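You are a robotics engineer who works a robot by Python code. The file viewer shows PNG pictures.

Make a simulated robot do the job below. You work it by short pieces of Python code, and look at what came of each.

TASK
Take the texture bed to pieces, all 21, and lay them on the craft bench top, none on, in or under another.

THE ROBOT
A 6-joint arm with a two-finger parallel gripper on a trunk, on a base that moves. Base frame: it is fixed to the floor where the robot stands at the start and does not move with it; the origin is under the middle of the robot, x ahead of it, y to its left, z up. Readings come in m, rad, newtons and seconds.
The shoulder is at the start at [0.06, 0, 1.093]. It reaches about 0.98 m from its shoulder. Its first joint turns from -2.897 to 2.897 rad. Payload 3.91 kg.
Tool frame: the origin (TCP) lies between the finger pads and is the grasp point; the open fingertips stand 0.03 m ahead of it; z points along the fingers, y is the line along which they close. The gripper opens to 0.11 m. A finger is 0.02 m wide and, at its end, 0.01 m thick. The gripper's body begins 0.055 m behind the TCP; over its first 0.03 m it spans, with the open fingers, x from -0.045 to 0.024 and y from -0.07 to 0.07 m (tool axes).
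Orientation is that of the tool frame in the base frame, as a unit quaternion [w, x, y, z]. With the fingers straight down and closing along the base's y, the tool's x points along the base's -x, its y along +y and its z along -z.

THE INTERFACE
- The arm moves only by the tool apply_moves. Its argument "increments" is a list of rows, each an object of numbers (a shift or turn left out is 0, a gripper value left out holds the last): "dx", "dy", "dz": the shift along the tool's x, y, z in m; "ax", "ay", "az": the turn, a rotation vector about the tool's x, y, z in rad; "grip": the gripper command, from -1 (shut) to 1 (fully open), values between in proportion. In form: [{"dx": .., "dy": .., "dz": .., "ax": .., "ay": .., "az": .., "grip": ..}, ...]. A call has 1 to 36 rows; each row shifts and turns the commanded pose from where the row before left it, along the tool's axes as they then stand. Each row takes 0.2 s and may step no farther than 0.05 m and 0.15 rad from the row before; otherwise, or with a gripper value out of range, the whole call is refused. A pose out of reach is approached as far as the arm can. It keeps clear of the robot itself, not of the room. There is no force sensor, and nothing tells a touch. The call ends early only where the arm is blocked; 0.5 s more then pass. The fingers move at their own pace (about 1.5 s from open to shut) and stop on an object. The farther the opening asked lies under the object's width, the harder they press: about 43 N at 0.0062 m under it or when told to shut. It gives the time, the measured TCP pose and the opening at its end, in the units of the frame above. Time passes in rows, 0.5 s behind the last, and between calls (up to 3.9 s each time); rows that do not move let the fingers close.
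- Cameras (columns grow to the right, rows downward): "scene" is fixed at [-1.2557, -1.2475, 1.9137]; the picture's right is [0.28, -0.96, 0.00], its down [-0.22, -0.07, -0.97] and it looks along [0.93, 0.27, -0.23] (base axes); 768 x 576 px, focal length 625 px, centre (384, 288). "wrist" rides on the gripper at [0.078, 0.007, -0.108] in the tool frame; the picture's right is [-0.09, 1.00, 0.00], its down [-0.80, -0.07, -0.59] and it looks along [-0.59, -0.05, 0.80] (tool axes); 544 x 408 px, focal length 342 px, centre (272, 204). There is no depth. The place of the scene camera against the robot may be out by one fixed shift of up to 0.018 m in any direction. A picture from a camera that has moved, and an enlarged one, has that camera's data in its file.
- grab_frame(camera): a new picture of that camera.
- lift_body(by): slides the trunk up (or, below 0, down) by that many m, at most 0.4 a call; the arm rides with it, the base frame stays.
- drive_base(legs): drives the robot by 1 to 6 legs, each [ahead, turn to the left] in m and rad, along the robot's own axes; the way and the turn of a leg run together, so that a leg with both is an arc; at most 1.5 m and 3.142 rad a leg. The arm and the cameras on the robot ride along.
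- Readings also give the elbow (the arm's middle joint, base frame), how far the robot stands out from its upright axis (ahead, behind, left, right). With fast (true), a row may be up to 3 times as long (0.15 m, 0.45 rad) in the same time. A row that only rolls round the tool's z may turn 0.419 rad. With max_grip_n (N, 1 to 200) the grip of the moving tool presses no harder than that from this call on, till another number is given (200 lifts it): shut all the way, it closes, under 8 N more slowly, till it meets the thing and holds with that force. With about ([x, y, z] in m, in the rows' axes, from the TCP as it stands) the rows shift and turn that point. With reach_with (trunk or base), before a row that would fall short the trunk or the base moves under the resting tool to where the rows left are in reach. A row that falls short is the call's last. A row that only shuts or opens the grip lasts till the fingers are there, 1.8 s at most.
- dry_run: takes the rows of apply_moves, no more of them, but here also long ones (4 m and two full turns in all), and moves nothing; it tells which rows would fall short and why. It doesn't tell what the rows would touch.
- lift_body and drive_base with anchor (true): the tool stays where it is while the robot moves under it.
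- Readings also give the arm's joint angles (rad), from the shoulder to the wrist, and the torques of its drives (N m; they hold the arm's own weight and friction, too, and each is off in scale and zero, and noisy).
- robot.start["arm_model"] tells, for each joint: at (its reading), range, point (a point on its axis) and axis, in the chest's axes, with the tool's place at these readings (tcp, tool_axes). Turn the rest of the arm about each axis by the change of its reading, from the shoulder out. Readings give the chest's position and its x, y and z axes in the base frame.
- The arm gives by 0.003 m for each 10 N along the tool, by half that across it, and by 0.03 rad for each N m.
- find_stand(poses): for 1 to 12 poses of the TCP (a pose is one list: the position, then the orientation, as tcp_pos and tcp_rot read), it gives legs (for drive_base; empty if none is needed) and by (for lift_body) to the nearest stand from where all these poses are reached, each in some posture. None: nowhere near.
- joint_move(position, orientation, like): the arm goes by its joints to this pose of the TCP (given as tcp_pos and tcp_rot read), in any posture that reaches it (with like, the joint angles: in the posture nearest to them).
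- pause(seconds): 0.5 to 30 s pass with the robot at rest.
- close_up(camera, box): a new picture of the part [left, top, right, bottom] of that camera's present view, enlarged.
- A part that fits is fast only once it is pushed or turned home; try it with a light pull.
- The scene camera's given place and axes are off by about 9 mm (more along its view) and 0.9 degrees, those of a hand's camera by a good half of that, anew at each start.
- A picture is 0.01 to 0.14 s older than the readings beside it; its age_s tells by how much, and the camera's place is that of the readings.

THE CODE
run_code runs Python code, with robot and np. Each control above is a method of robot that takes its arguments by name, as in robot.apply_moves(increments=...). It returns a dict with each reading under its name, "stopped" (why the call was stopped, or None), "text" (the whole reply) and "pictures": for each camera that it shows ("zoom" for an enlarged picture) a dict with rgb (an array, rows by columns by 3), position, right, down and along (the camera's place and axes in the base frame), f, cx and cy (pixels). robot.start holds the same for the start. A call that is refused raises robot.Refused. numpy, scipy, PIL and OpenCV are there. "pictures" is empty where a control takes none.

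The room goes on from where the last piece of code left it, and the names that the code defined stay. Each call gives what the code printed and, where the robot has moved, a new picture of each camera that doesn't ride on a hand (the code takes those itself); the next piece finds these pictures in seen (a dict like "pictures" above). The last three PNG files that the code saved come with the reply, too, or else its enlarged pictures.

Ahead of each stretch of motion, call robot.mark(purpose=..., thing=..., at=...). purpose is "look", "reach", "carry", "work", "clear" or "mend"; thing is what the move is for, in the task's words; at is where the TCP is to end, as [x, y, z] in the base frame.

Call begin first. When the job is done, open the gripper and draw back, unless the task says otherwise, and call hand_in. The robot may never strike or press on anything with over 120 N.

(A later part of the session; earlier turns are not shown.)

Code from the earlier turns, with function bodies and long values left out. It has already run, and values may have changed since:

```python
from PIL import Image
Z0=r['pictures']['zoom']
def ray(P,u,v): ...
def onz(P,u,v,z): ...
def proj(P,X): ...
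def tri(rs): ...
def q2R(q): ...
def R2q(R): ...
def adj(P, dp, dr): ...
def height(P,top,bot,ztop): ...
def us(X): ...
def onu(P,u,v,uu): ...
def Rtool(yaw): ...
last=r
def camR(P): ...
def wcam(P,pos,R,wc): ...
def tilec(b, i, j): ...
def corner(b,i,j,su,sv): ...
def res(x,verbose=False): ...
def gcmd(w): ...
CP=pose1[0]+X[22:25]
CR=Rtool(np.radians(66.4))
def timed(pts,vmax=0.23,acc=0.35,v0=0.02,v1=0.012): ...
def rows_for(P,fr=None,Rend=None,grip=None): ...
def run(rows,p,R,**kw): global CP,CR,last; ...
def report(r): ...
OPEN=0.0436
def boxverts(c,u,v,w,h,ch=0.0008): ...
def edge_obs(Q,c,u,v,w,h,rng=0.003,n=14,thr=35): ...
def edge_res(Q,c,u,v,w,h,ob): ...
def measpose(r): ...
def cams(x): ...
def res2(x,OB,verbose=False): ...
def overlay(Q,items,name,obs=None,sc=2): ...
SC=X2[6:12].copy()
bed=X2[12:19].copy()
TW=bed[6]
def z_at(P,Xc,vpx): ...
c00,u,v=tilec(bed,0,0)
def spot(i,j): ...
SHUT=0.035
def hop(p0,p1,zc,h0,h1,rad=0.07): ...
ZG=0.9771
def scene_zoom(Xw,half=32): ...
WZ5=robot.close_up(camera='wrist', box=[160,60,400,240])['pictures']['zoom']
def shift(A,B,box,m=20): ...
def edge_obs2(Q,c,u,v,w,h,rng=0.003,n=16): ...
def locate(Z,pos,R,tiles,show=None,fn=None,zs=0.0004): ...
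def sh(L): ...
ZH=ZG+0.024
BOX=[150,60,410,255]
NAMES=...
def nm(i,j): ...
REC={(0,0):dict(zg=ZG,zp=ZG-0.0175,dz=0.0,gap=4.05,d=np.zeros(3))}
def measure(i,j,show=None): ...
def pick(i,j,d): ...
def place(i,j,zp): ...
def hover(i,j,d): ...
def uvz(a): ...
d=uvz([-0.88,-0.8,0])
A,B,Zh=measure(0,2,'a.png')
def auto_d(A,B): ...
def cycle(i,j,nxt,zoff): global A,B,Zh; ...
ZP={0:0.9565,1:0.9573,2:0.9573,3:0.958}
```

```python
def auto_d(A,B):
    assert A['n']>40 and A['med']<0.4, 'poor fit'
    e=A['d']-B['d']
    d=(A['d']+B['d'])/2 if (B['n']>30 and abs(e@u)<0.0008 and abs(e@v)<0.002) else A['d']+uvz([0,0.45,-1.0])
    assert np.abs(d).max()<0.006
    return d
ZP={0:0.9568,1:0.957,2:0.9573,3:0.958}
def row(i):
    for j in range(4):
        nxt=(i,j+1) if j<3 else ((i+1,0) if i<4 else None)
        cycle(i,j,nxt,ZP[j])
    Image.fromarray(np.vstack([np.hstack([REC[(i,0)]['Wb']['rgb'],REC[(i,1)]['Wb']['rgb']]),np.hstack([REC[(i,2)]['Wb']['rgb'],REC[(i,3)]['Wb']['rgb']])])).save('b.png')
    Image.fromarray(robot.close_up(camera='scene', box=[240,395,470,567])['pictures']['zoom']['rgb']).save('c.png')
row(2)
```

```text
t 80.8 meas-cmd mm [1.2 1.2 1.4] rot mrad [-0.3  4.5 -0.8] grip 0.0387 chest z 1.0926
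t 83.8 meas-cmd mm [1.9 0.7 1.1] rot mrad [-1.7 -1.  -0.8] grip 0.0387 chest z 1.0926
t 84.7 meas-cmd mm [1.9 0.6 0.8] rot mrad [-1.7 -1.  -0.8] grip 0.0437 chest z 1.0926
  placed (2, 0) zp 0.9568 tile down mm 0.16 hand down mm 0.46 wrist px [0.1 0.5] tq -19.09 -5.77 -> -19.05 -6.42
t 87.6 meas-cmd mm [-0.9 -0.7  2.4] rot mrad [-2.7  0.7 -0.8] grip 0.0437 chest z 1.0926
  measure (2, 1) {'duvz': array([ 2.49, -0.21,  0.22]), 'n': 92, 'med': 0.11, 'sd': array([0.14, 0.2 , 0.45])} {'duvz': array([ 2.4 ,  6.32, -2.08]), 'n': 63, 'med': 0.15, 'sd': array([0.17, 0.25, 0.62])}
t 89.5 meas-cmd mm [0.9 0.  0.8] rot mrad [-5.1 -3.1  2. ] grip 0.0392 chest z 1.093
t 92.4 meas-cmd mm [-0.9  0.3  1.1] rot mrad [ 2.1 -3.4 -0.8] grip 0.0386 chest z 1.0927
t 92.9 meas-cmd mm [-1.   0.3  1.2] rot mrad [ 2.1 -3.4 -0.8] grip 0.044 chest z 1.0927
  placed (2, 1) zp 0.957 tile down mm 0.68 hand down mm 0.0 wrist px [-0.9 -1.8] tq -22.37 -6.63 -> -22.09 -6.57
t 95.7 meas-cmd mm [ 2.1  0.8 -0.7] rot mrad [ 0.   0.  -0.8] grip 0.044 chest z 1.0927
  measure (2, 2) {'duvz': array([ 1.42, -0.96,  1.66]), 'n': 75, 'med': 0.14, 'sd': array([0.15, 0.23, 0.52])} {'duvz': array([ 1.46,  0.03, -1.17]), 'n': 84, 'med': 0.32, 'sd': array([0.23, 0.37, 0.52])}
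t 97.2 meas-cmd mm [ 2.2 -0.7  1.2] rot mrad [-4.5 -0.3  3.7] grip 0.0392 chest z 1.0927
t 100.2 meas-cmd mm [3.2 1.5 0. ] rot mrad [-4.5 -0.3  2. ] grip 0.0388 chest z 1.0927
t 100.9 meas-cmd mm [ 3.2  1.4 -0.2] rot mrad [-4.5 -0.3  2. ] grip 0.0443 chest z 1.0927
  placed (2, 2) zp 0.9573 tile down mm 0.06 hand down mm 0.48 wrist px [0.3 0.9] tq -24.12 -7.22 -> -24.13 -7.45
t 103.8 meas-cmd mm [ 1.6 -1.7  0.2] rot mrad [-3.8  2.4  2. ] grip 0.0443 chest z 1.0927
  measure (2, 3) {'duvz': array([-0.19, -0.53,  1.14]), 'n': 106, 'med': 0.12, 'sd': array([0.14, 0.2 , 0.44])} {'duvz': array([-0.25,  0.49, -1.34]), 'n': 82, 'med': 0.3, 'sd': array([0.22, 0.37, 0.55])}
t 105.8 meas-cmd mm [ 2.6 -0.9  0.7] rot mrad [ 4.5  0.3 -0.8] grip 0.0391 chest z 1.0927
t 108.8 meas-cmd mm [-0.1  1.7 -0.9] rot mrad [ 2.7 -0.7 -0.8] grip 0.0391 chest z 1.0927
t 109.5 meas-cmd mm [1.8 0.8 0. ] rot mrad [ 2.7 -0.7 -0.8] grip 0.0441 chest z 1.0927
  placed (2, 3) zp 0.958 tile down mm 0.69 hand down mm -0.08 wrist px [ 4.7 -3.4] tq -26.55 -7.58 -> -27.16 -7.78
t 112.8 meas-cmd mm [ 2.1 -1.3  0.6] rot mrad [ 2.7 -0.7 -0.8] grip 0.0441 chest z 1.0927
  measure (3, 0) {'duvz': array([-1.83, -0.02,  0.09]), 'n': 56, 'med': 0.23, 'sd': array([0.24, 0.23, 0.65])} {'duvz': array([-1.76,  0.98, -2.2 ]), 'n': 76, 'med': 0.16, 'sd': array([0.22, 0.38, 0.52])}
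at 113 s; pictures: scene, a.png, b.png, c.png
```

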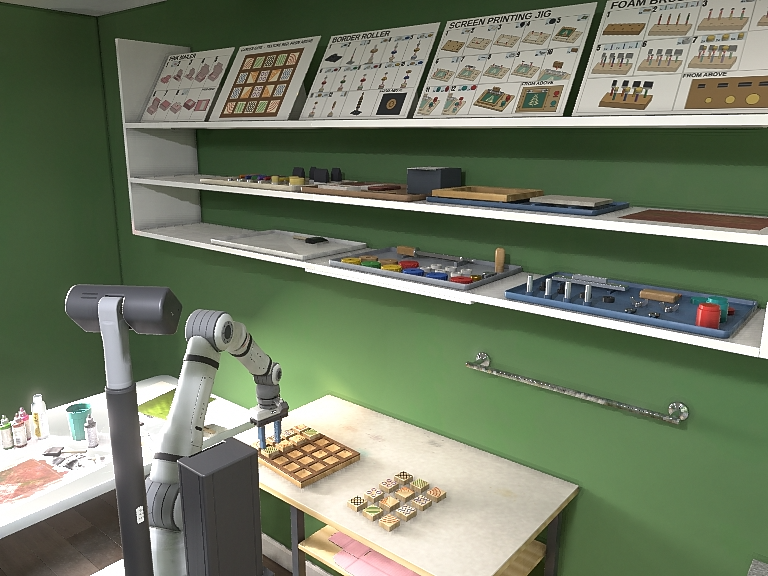

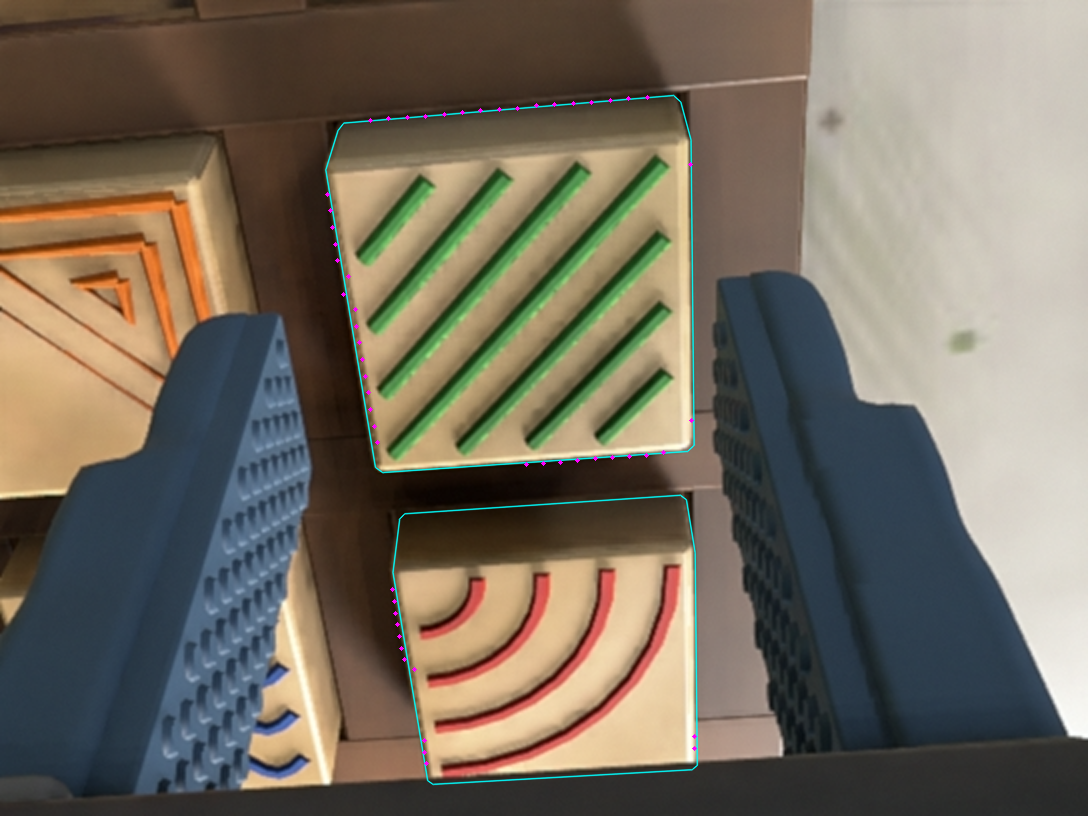

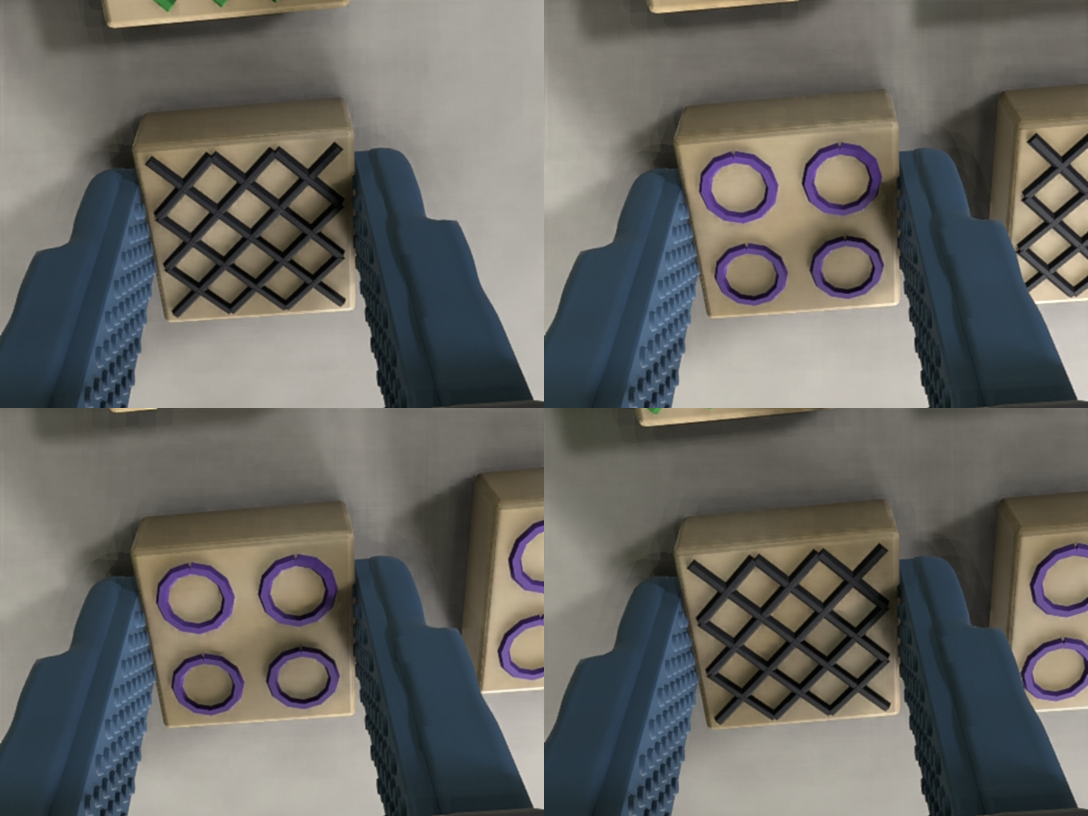

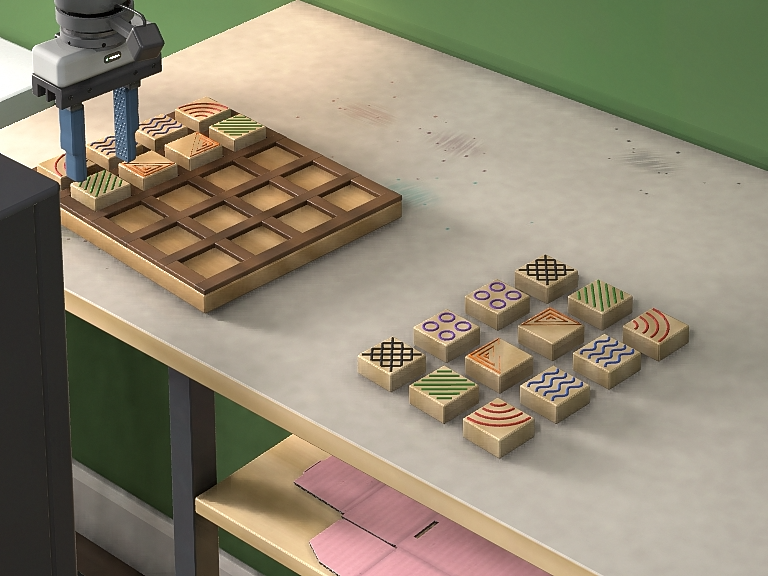

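```python
ZP={0:0.9566,1:0.9566,2:0.9572,3:0.9575}
row(3)
```

```text
t 114.8 meas-cmd mm [ 2.5 -0.6  1.3] rot mrad [ 2.7 -0.7  2. ] grip 0.0391 chest z 1.0927
t 117.9 meas-cmd mm [1.8 0.3 3.2] rot mrad [1.7 1.  2. ] grip 0.0389 chest z 1.0927
t 118.6 meas-cmd mm [1.9 0.3 3. ] rot mrad [1.7 1.  2. ] grip 0.044 chest z 1.0927
  placed (3, 0) zp 0.9566 tile down mm 1.58 hand down mm 0.06 wrist px [ 0.9 -4.1] tq -19.18 -5.82 -> -18.82 -6.23
t 121.4 meas-cmd mm [0.5 0.1 0.7] rot mrad [0.7 2.7 2. ] grip 0.044 chest z 1.0927
  measure (3, 1) {'duvz': array([ 1.43,  0.35, -0.17]), 'n': 71, 'med': 0.12, 'sd': array([0.15, 0.23, 0.54])} {'duvz': array([ 1.43,  1.12, -2.73]), 'n': 80, 'med': 0.31, 'sd': array([0.25, 0.41, 0.53])}
t 123.2 meas-cmd mm [ 0.6 -0.6  0.3] rot mrad [1.7 1.  2. ] grip 0.0389 chest z 1.0927
t 126.2 meas-cmd mm [-0.2 -0.9  1.9] rot mrad [1.7 1.  2. ] grip 0.0389 chest z 1.0927
t 127.0 meas-cmd mm [-0.2 -0.8  1.9] rot mrad [1.7 1.  2. ] grip 0.0438 chest z 1.0927
  placed (3, 1) zp 0.9566 tile down mm 1.59 hand down mm 0.02 wrist px [-0.2 -4.1] tq -21.94 -6.56 -> -21.22 -6.72
t 129.8 meas-cmd mm [ 1.9 -3.6  0.1] rot mrad [1.7 1.  2. ] grip 0.0438 chest z 1.0927
  measure (3, 2) {'duvz': array([-0.33,  1.64,  1.02]), 'n': 62, 'med': 0.12, 'sd': array([0.19, 0.22, 0.53])} {'duvz': array([-0.43,  2.32, -0.46]), 'n': 64, 'med': 0.08, 'sd': array([0.22, 0.36, 0.59])}
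t 131.5 meas-cmd mm [ 1.5 -0.5  1.9] rot mrad [5.1 3.1 2. ] grip 0.0389 chest z 1.0927
t 134.4 meas-cmd mm [ 0.1 -1.7  1.9] rot mrad [ 1.  -1.7 -0.8] grip 0.0389 chest z 1.0927
t 135.5 meas-cmd mm [ 0.3 -0.8  0.4] rot mrad [0. 0. 2.] grip 0.0439 chest z 1.0927
  placed (3, 2) zp 0.9572 tile down mm 0.36 hand down mm 0.53 wrist px [-1.3 -0.3] tq -23.57 -6.94 -> -24.02 -7.28
t 138.4 meas-cmd mm [0.4 0.8 1.6] rot mrad [0. 0. 2.] grip 0.0439 chest z 1.0927
  measure (3, 3) {'duvz': array([ 2.58, -0.61,  0.4 ]), 'n': 98, 'med': 0.11, 'sd': array([0.15, 0.18, 0.43])} {'duvz': array([ 2.48,  0.45, -1.95]), 'n': 84, 'med': 0.08, 'sd': array([0.22, 0.34, 0.49])}
t 140.2 meas-cmd mm [ 1.  -0.2  1.5] rot mrad [0. 0. 2.] grip 0.039 chest z 1.0927
t 143.2 meas-cmd mm [ 0.8 -0.8 -0.1] rot mrad [0. 0. 2.] grip 0.0387 chest z 1.0928
t 144.2 meas-cmd mm [ 1.6 -1.1 -0.7] rot mrad [0. 0. 2.] grip 0.0443 chest z 1.0927
  placed (3, 3) zp 0.9575 tile down mm -0.08 hand down mm 0.62 wrist px [1.9 3.1] tq -25.7 -7.28 -> -26.71 -7.93
t 147.4 meas-cmd mm [-0.3  0.2  0.8] rot mrad [-1.   1.7  2. ] grip 0.0443 chest z 1.0927
  measure (4, 0) {'duvz': array([1.03, 0.52, 0.28]), 'n': 47, 'med': 0.1, 'sd': array([0.19, 0.28, 0.61])} {'duvz': array([ 1.14,  0.9 , -0.55]), 'n': 41, 'med': 0.07, 'sd': array([0.26, 0.42, 0.7 ])}
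at 147 s; pictures: scene, a.png, b.png, c.png
```

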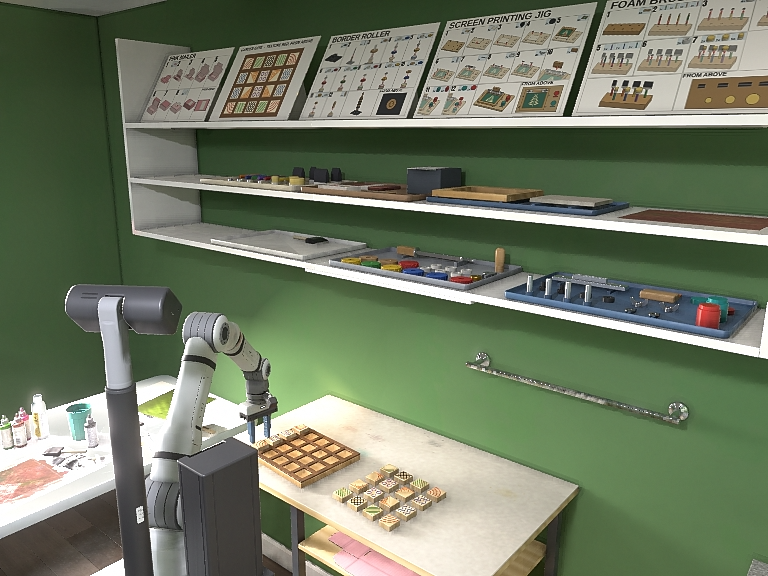

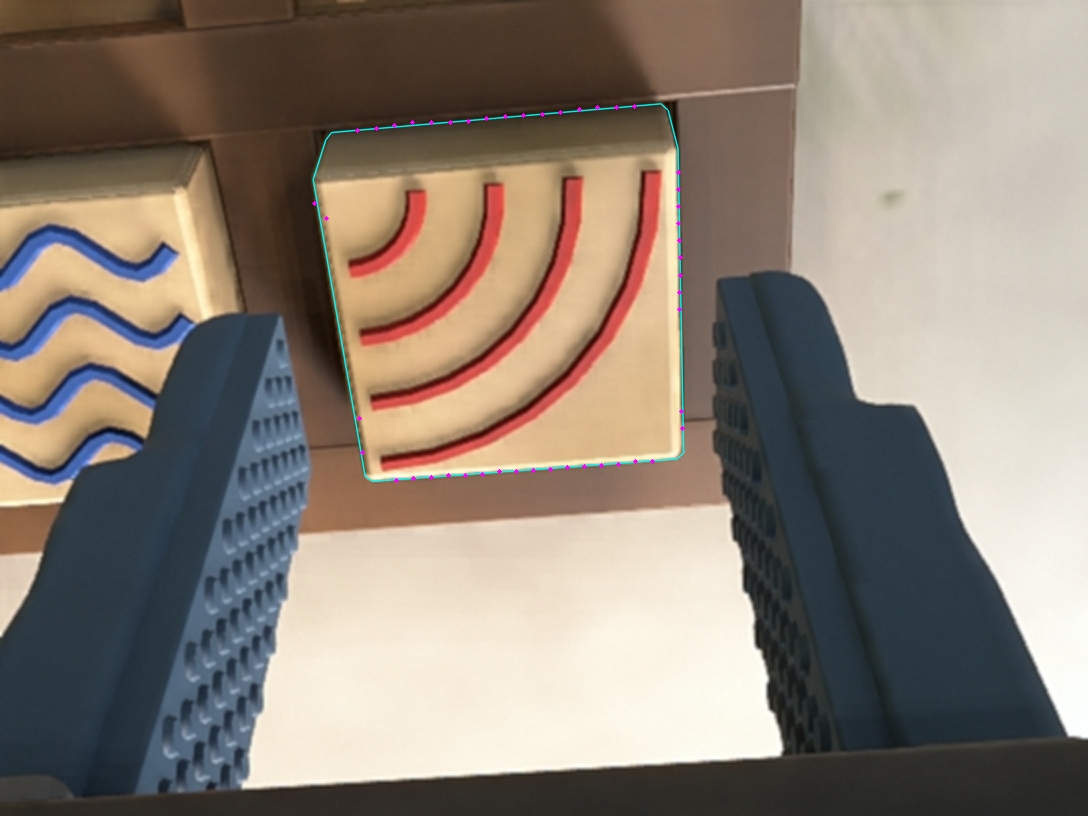

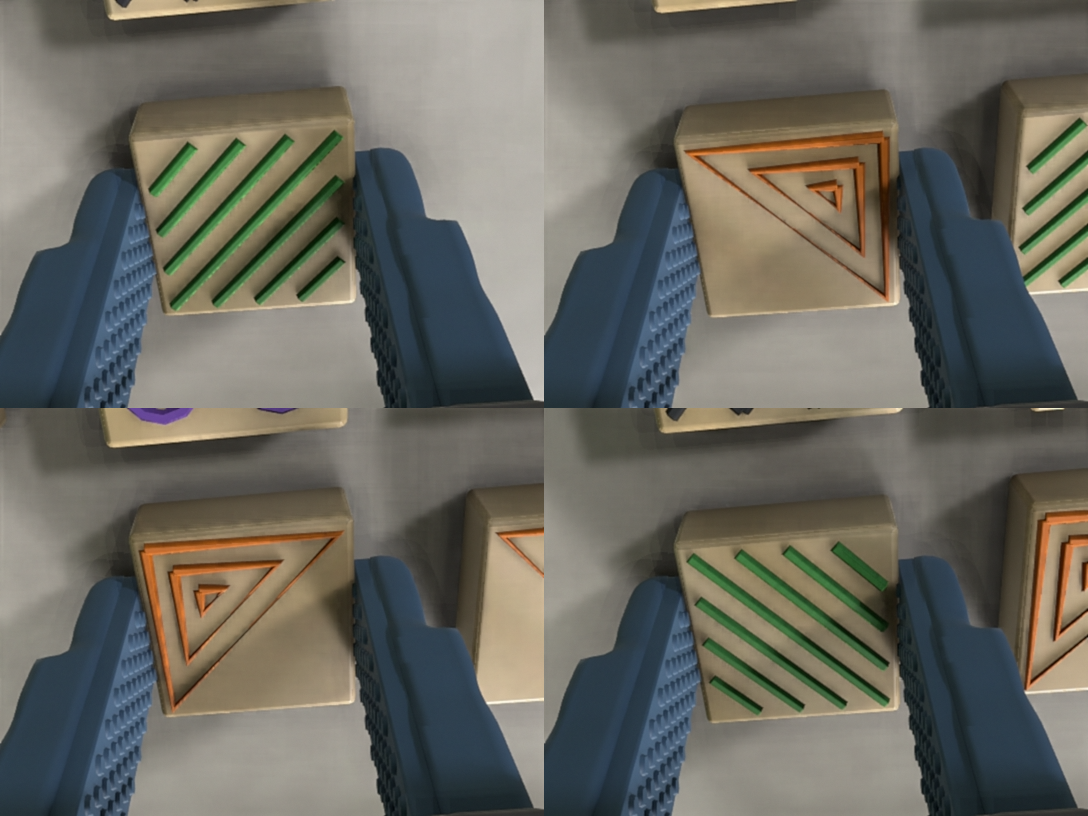

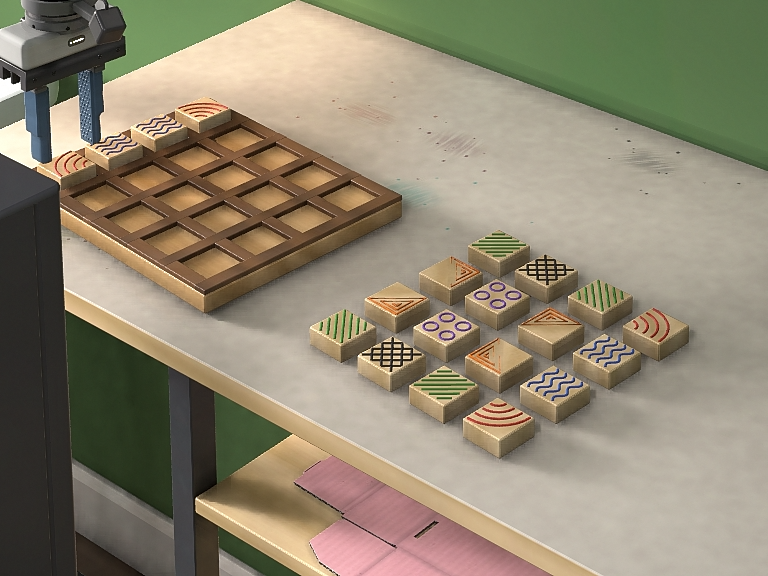

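```python
def auto_d(A,B):
    assert A['n']>28 and A['med']<0.4, 'poor fit'
    e=A['d']-B['d']
    d=(A['d']+B['d'])/2 if (B['n']>25 and abs(e@u)<0.0008 and abs(e@v)<0.002) else A['d']+uvz([0,0.45,-1.0])
    assert np.abs(d).max()<0.006
    return d
ZP={0:0.956,1:0.9562,2:0.957,3:0.9575}
row(4)
end=CP+np.array([0,0,0.16])-u*0.10
robot.mark(purpose='clear',thing='texture bed pieces',at=[float(a) for a in end])
t=np.linspace(0,1,60)[:,None]; a0=CP+[0,0,0.035]; a1=CP+[0,0,0.12]
P,fr=timed(np.vstack([CP,(1-t)**2*a0+2*t*(1-t)*a1+t**2*end]),v0=0.03,v1=0.02)
rows,p,R=rows_for(P)
for rw,q in zip(rows,P):
    if q[2]>CP[2]+0.03: rw['grip']=1.0
r=run(rows,p,R); report(r)
Image.fromarray(robot.close_up(camera='scene', box=[240,395,470,567])['pictures']['zoom']['rgb']).save('c.png')
Image.fromarray(robot.grab_frame(camera='wrist')['pictures']['wrist']['rgb']).save('a.png')
```

```text
t 149.0 meas-cmd mm [ 0.9 -0.5 -0.7] rot mrad [-2.7  0.7  2. ] grip 0.039 chest z 1.0927
t 151.9 meas-cmd mm [ 0.2 -1.3  0.8] rot mrad [-1.   1.7  2. ] grip 0.0391 chest z 1.0928
t 152.5 meas-cmd mm [-0.1 -1.   0. ] rot mrad [0.  0.  3.7] grip 0.0439 chest z 1.0927
  placed (4, 0) zp 0.956 tile down mm 0.16 hand down mm 0.54 wrist px [-1.3 -0.2] tq -18.32 -5.51 -> -18.07 -6.19
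t 155.1 meas-cmd mm [ 1.4 -1.4  1.3] rot mrad [-1.   1.7  3.7] grip 0.0439 chest z 1.0927
  measure (4, 1) {'duvz': array([ 0.33,  1.2 , -0.67]), 'n': 53, 'med': 0.01, 'sd': array([0.17, 0.26, 0.59])} {'duvz': array([ 0.38,  1.71, -1.71]), 'n': 45, 'med': 0.1, 'sd': array([0.25, 0.38, 0.67])}
t 157.1 meas-cmd mm [ 0.1 -0.2  1.6] rot mrad [0.  0.  3.7] grip 0.0389 chest z 1.0927
t 160.1 meas-cmd mm [ 1.1 -0.   1. ] rot mrad [0.  0.  3.7] grip 0.039 chest z 1.0927
t 160.7 meas-cmd mm [ 1.2 -0.1  0.8] rot mrad [0.  0.  3.7] grip 0.0437 chest z 1.0927
  placed (4, 1) zp 0.9562 tile down mm -0.09 hand down mm 0.03 wrist px [0.3 0.9] tq -20.88 -6.58 -> -20.7 -6.7
t 163.3 meas-cmd mm [ 1.5 -1.1 -0.1] rot mrad [-1.   1.7  3.7] grip 0.0437 chest z 1.0927
  measure (4, 2) {'duvz': array([0.4 , 1.09, 0.22]), 'n': 55, 'med': 0.13, 'sd': array([0.17, 0.26, 0.58])} {'duvz': array([ 0.62,  1.41, -0.29]), 'n': 41, 'med': 0.07, 'sd': array([0.26, 0.42, 0.7 ])}
t 165.0 meas-cmd mm [ 2.4 -1.   0.5] rot mrad [-1.   1.7  3.7] grip 0.0391 chest z 1.0927
t 168.0 meas-cmd mm [-0.3  0.2  0.4] rot mrad [-1.   1.7  3.7] grip 0.0389 chest z 1.0927
t 168.8 meas-cmd mm [-1.   0.9  1. ] rot mrad [-2.7  0.7 -0.8] grip 0.0436 chest z 1.0927
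  placed (4, 2) zp 0.957 tile down mm 2.26 hand down mm 0.05 wrist px [-0.8 -6.7] tq -23.64 -7.5 -> -23.77 -7.29
t 171.5 meas-cmd mm [1.1 0.8 0.7] rot mrad [-4.5 -0.3 -0.8] grip 0.0436 chest z 1.0927
  measure (4, 3) {'duvz': array([ 1.75, -0.83,  0.43]), 'n': 61, 'med': 0.11, 'sd': array([0.17, 0.21, 0.53])} {'duvz': array([ 1.61,  4.34, -1.28]), 'n': 29, 'med': 0.19, 'sd': array([0.33, 0.57, 0.72])}
t 173.3 meas-cmd mm [0.2 0.4 2.1] rot mrad [-2.7  0.7 -0.8] grip 0.0389 chest z 1.0927
t 176.3 meas-cmd mm [ 0.6 -0.7 -1.6] rot mrad [-2.7  0.7 -0.8] grip 0.0389 chest z 1.0927
t 176.9 meas-cmd mm [ 0.7 -0.9 -1.8] rot mrad [-2.7  0.7 -0.8] grip 0.0442 chest z 1.0927
  placed (4, 3) zp 0.9575 tile down mm 0.12 hand down mm 0.55 wrist px [0.7 1.1] tq -25.94 -8.06 -> -26.0 -7.88
t 178.9 meas-cmd mm [ 1.8 -1.5  0.9] rot mrad [-2.7  0.7 -0.8] grip 0.1102 chest z 1.0927
at 179 s; pictures: scene, b.png, c.png, a.png
```

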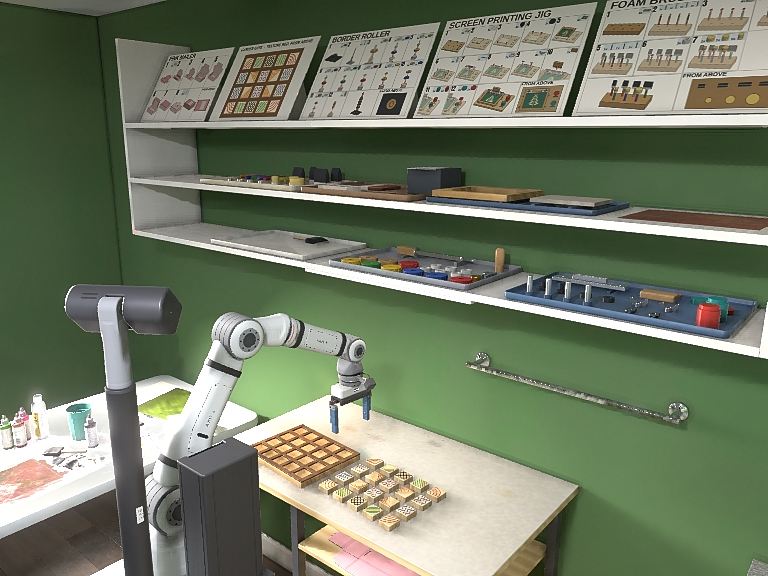

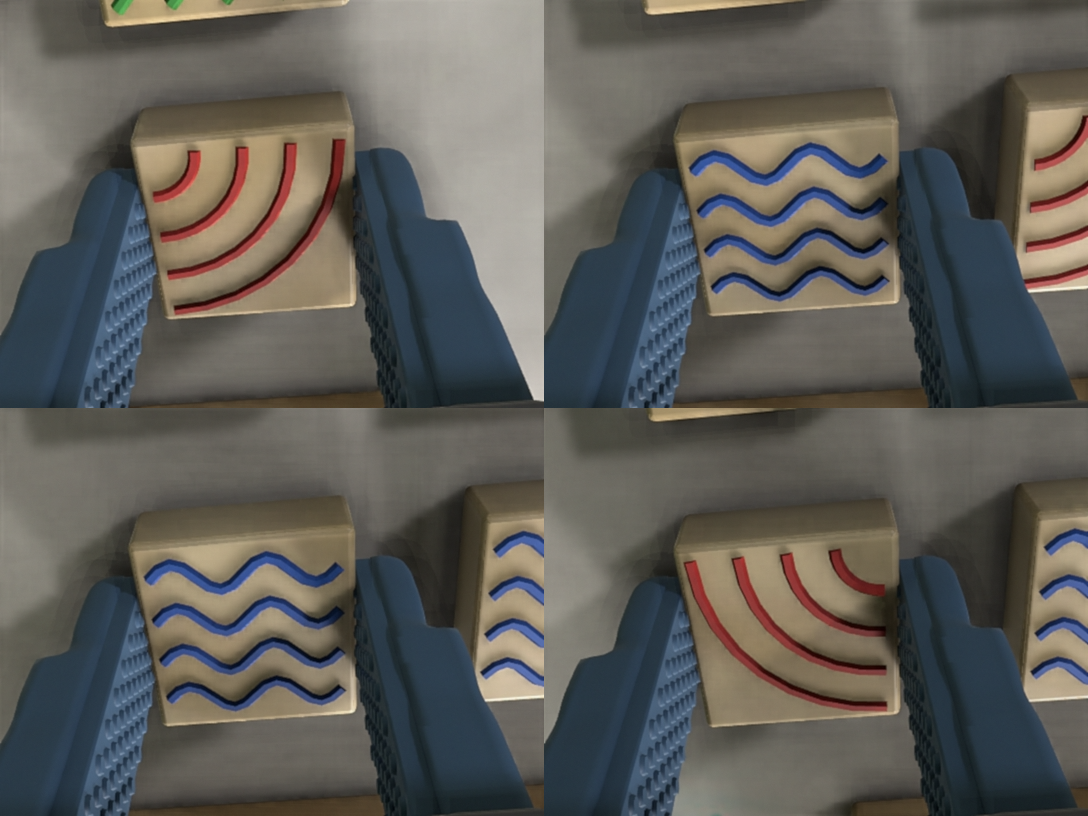

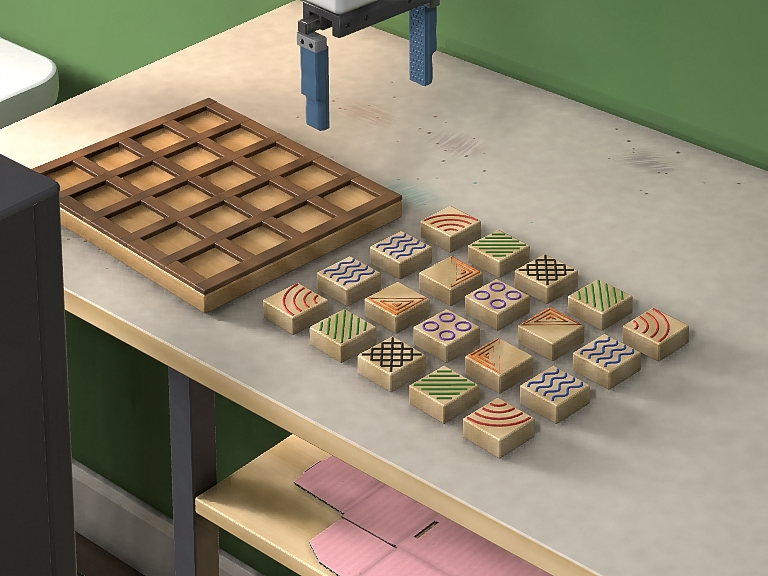

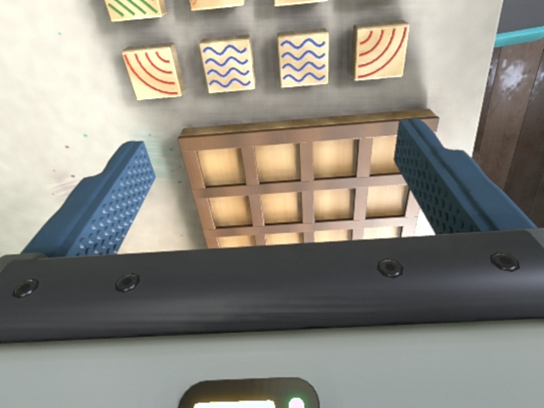

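```python
Zf=robot.close_up(camera='scene', box=[240,415,368,495])['pictures']['zoom']; Image.fromarray(Zf['rgb']).save('a.png')
Q=adj(robot.close_up(camera='scene', box=[312,440,452,545])['pictures']['zoom'],SC[:3],SC[3:])
overlay(Q,[boxverts(spot(i,j)+[0,0,0.018],u,v,TW,0.018) for i in range(5) for j in range(4)],'b.png',sc=1)
print('frame corner shift px (6x):',shift(Z0['rgb'],Zf['rgb'],(330,440,410,500))[0].round(2),shift(Z0['rgb'],Zf['rgb'],(690,265,740,325))[0].round(2))
print({k:round(v_['gap'],1) for k,v_ in REC.items()})
```

```text
frame corner shift px (6x): [-0.15  0.14] [-0.04  0.06]
{(0, 0): 4.0, (0, 1): np.float64(-2.5), (0, 2): np.float64(-0.2), (0, 3): np.float64(-2.0), (1, 0): np.float64(-1.5), (1, 1): np.float64(0.8), (1, 2): np.float64(-0.4), (1, 3): np.float64(-2.3), (2, 0): np.float64(-0.3), (2, 1): np.float64(0.7), (2, 2): np.float64(-0.4), (2, 3): np.float64(0.8), (3, 0): np.float64(1.5), (3, 1): np.float64(1.6), (3, 2): np.float64(-0.2), (3, 3): np.float64(-0.7), (4, 0): np.float64(-0.4), (4, 1): np.float64(-0.1), (4, 2): np.float64(2.2), (4, 3): np.float64(-0.4)}
at 179 s; pictures: a.png, b.png
```

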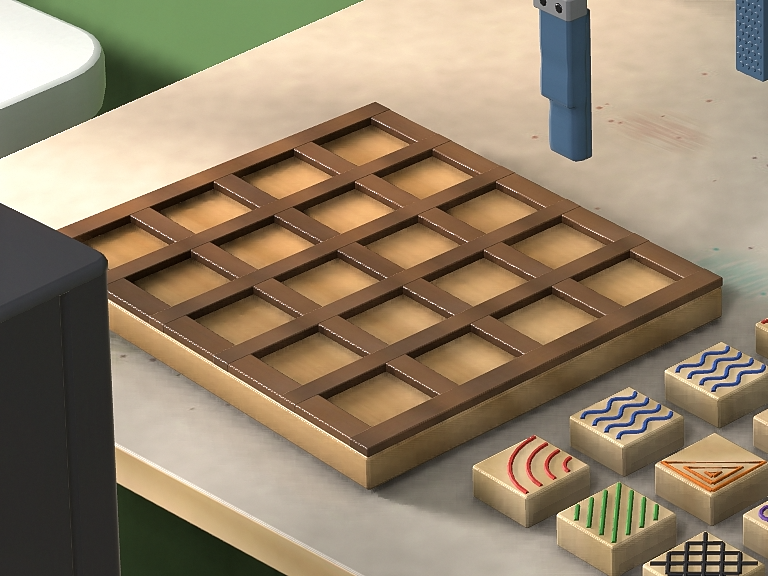

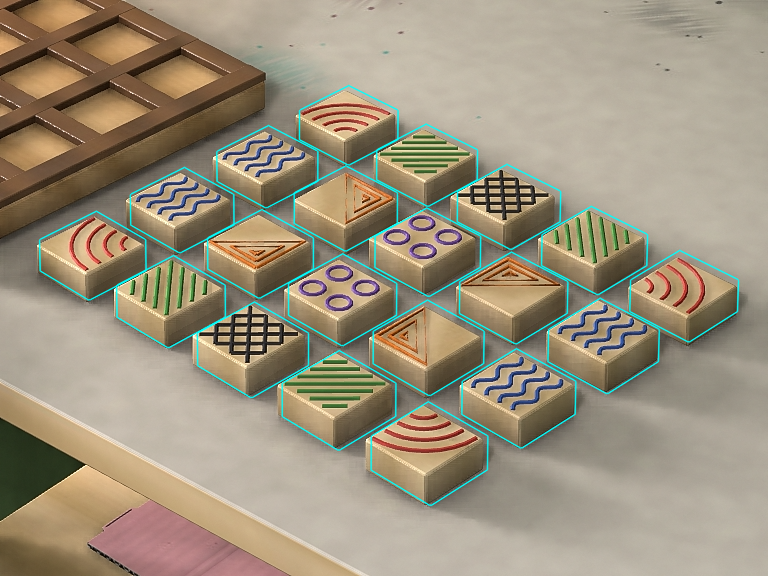

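Request:
hand_in()

```text
Handed in.
```

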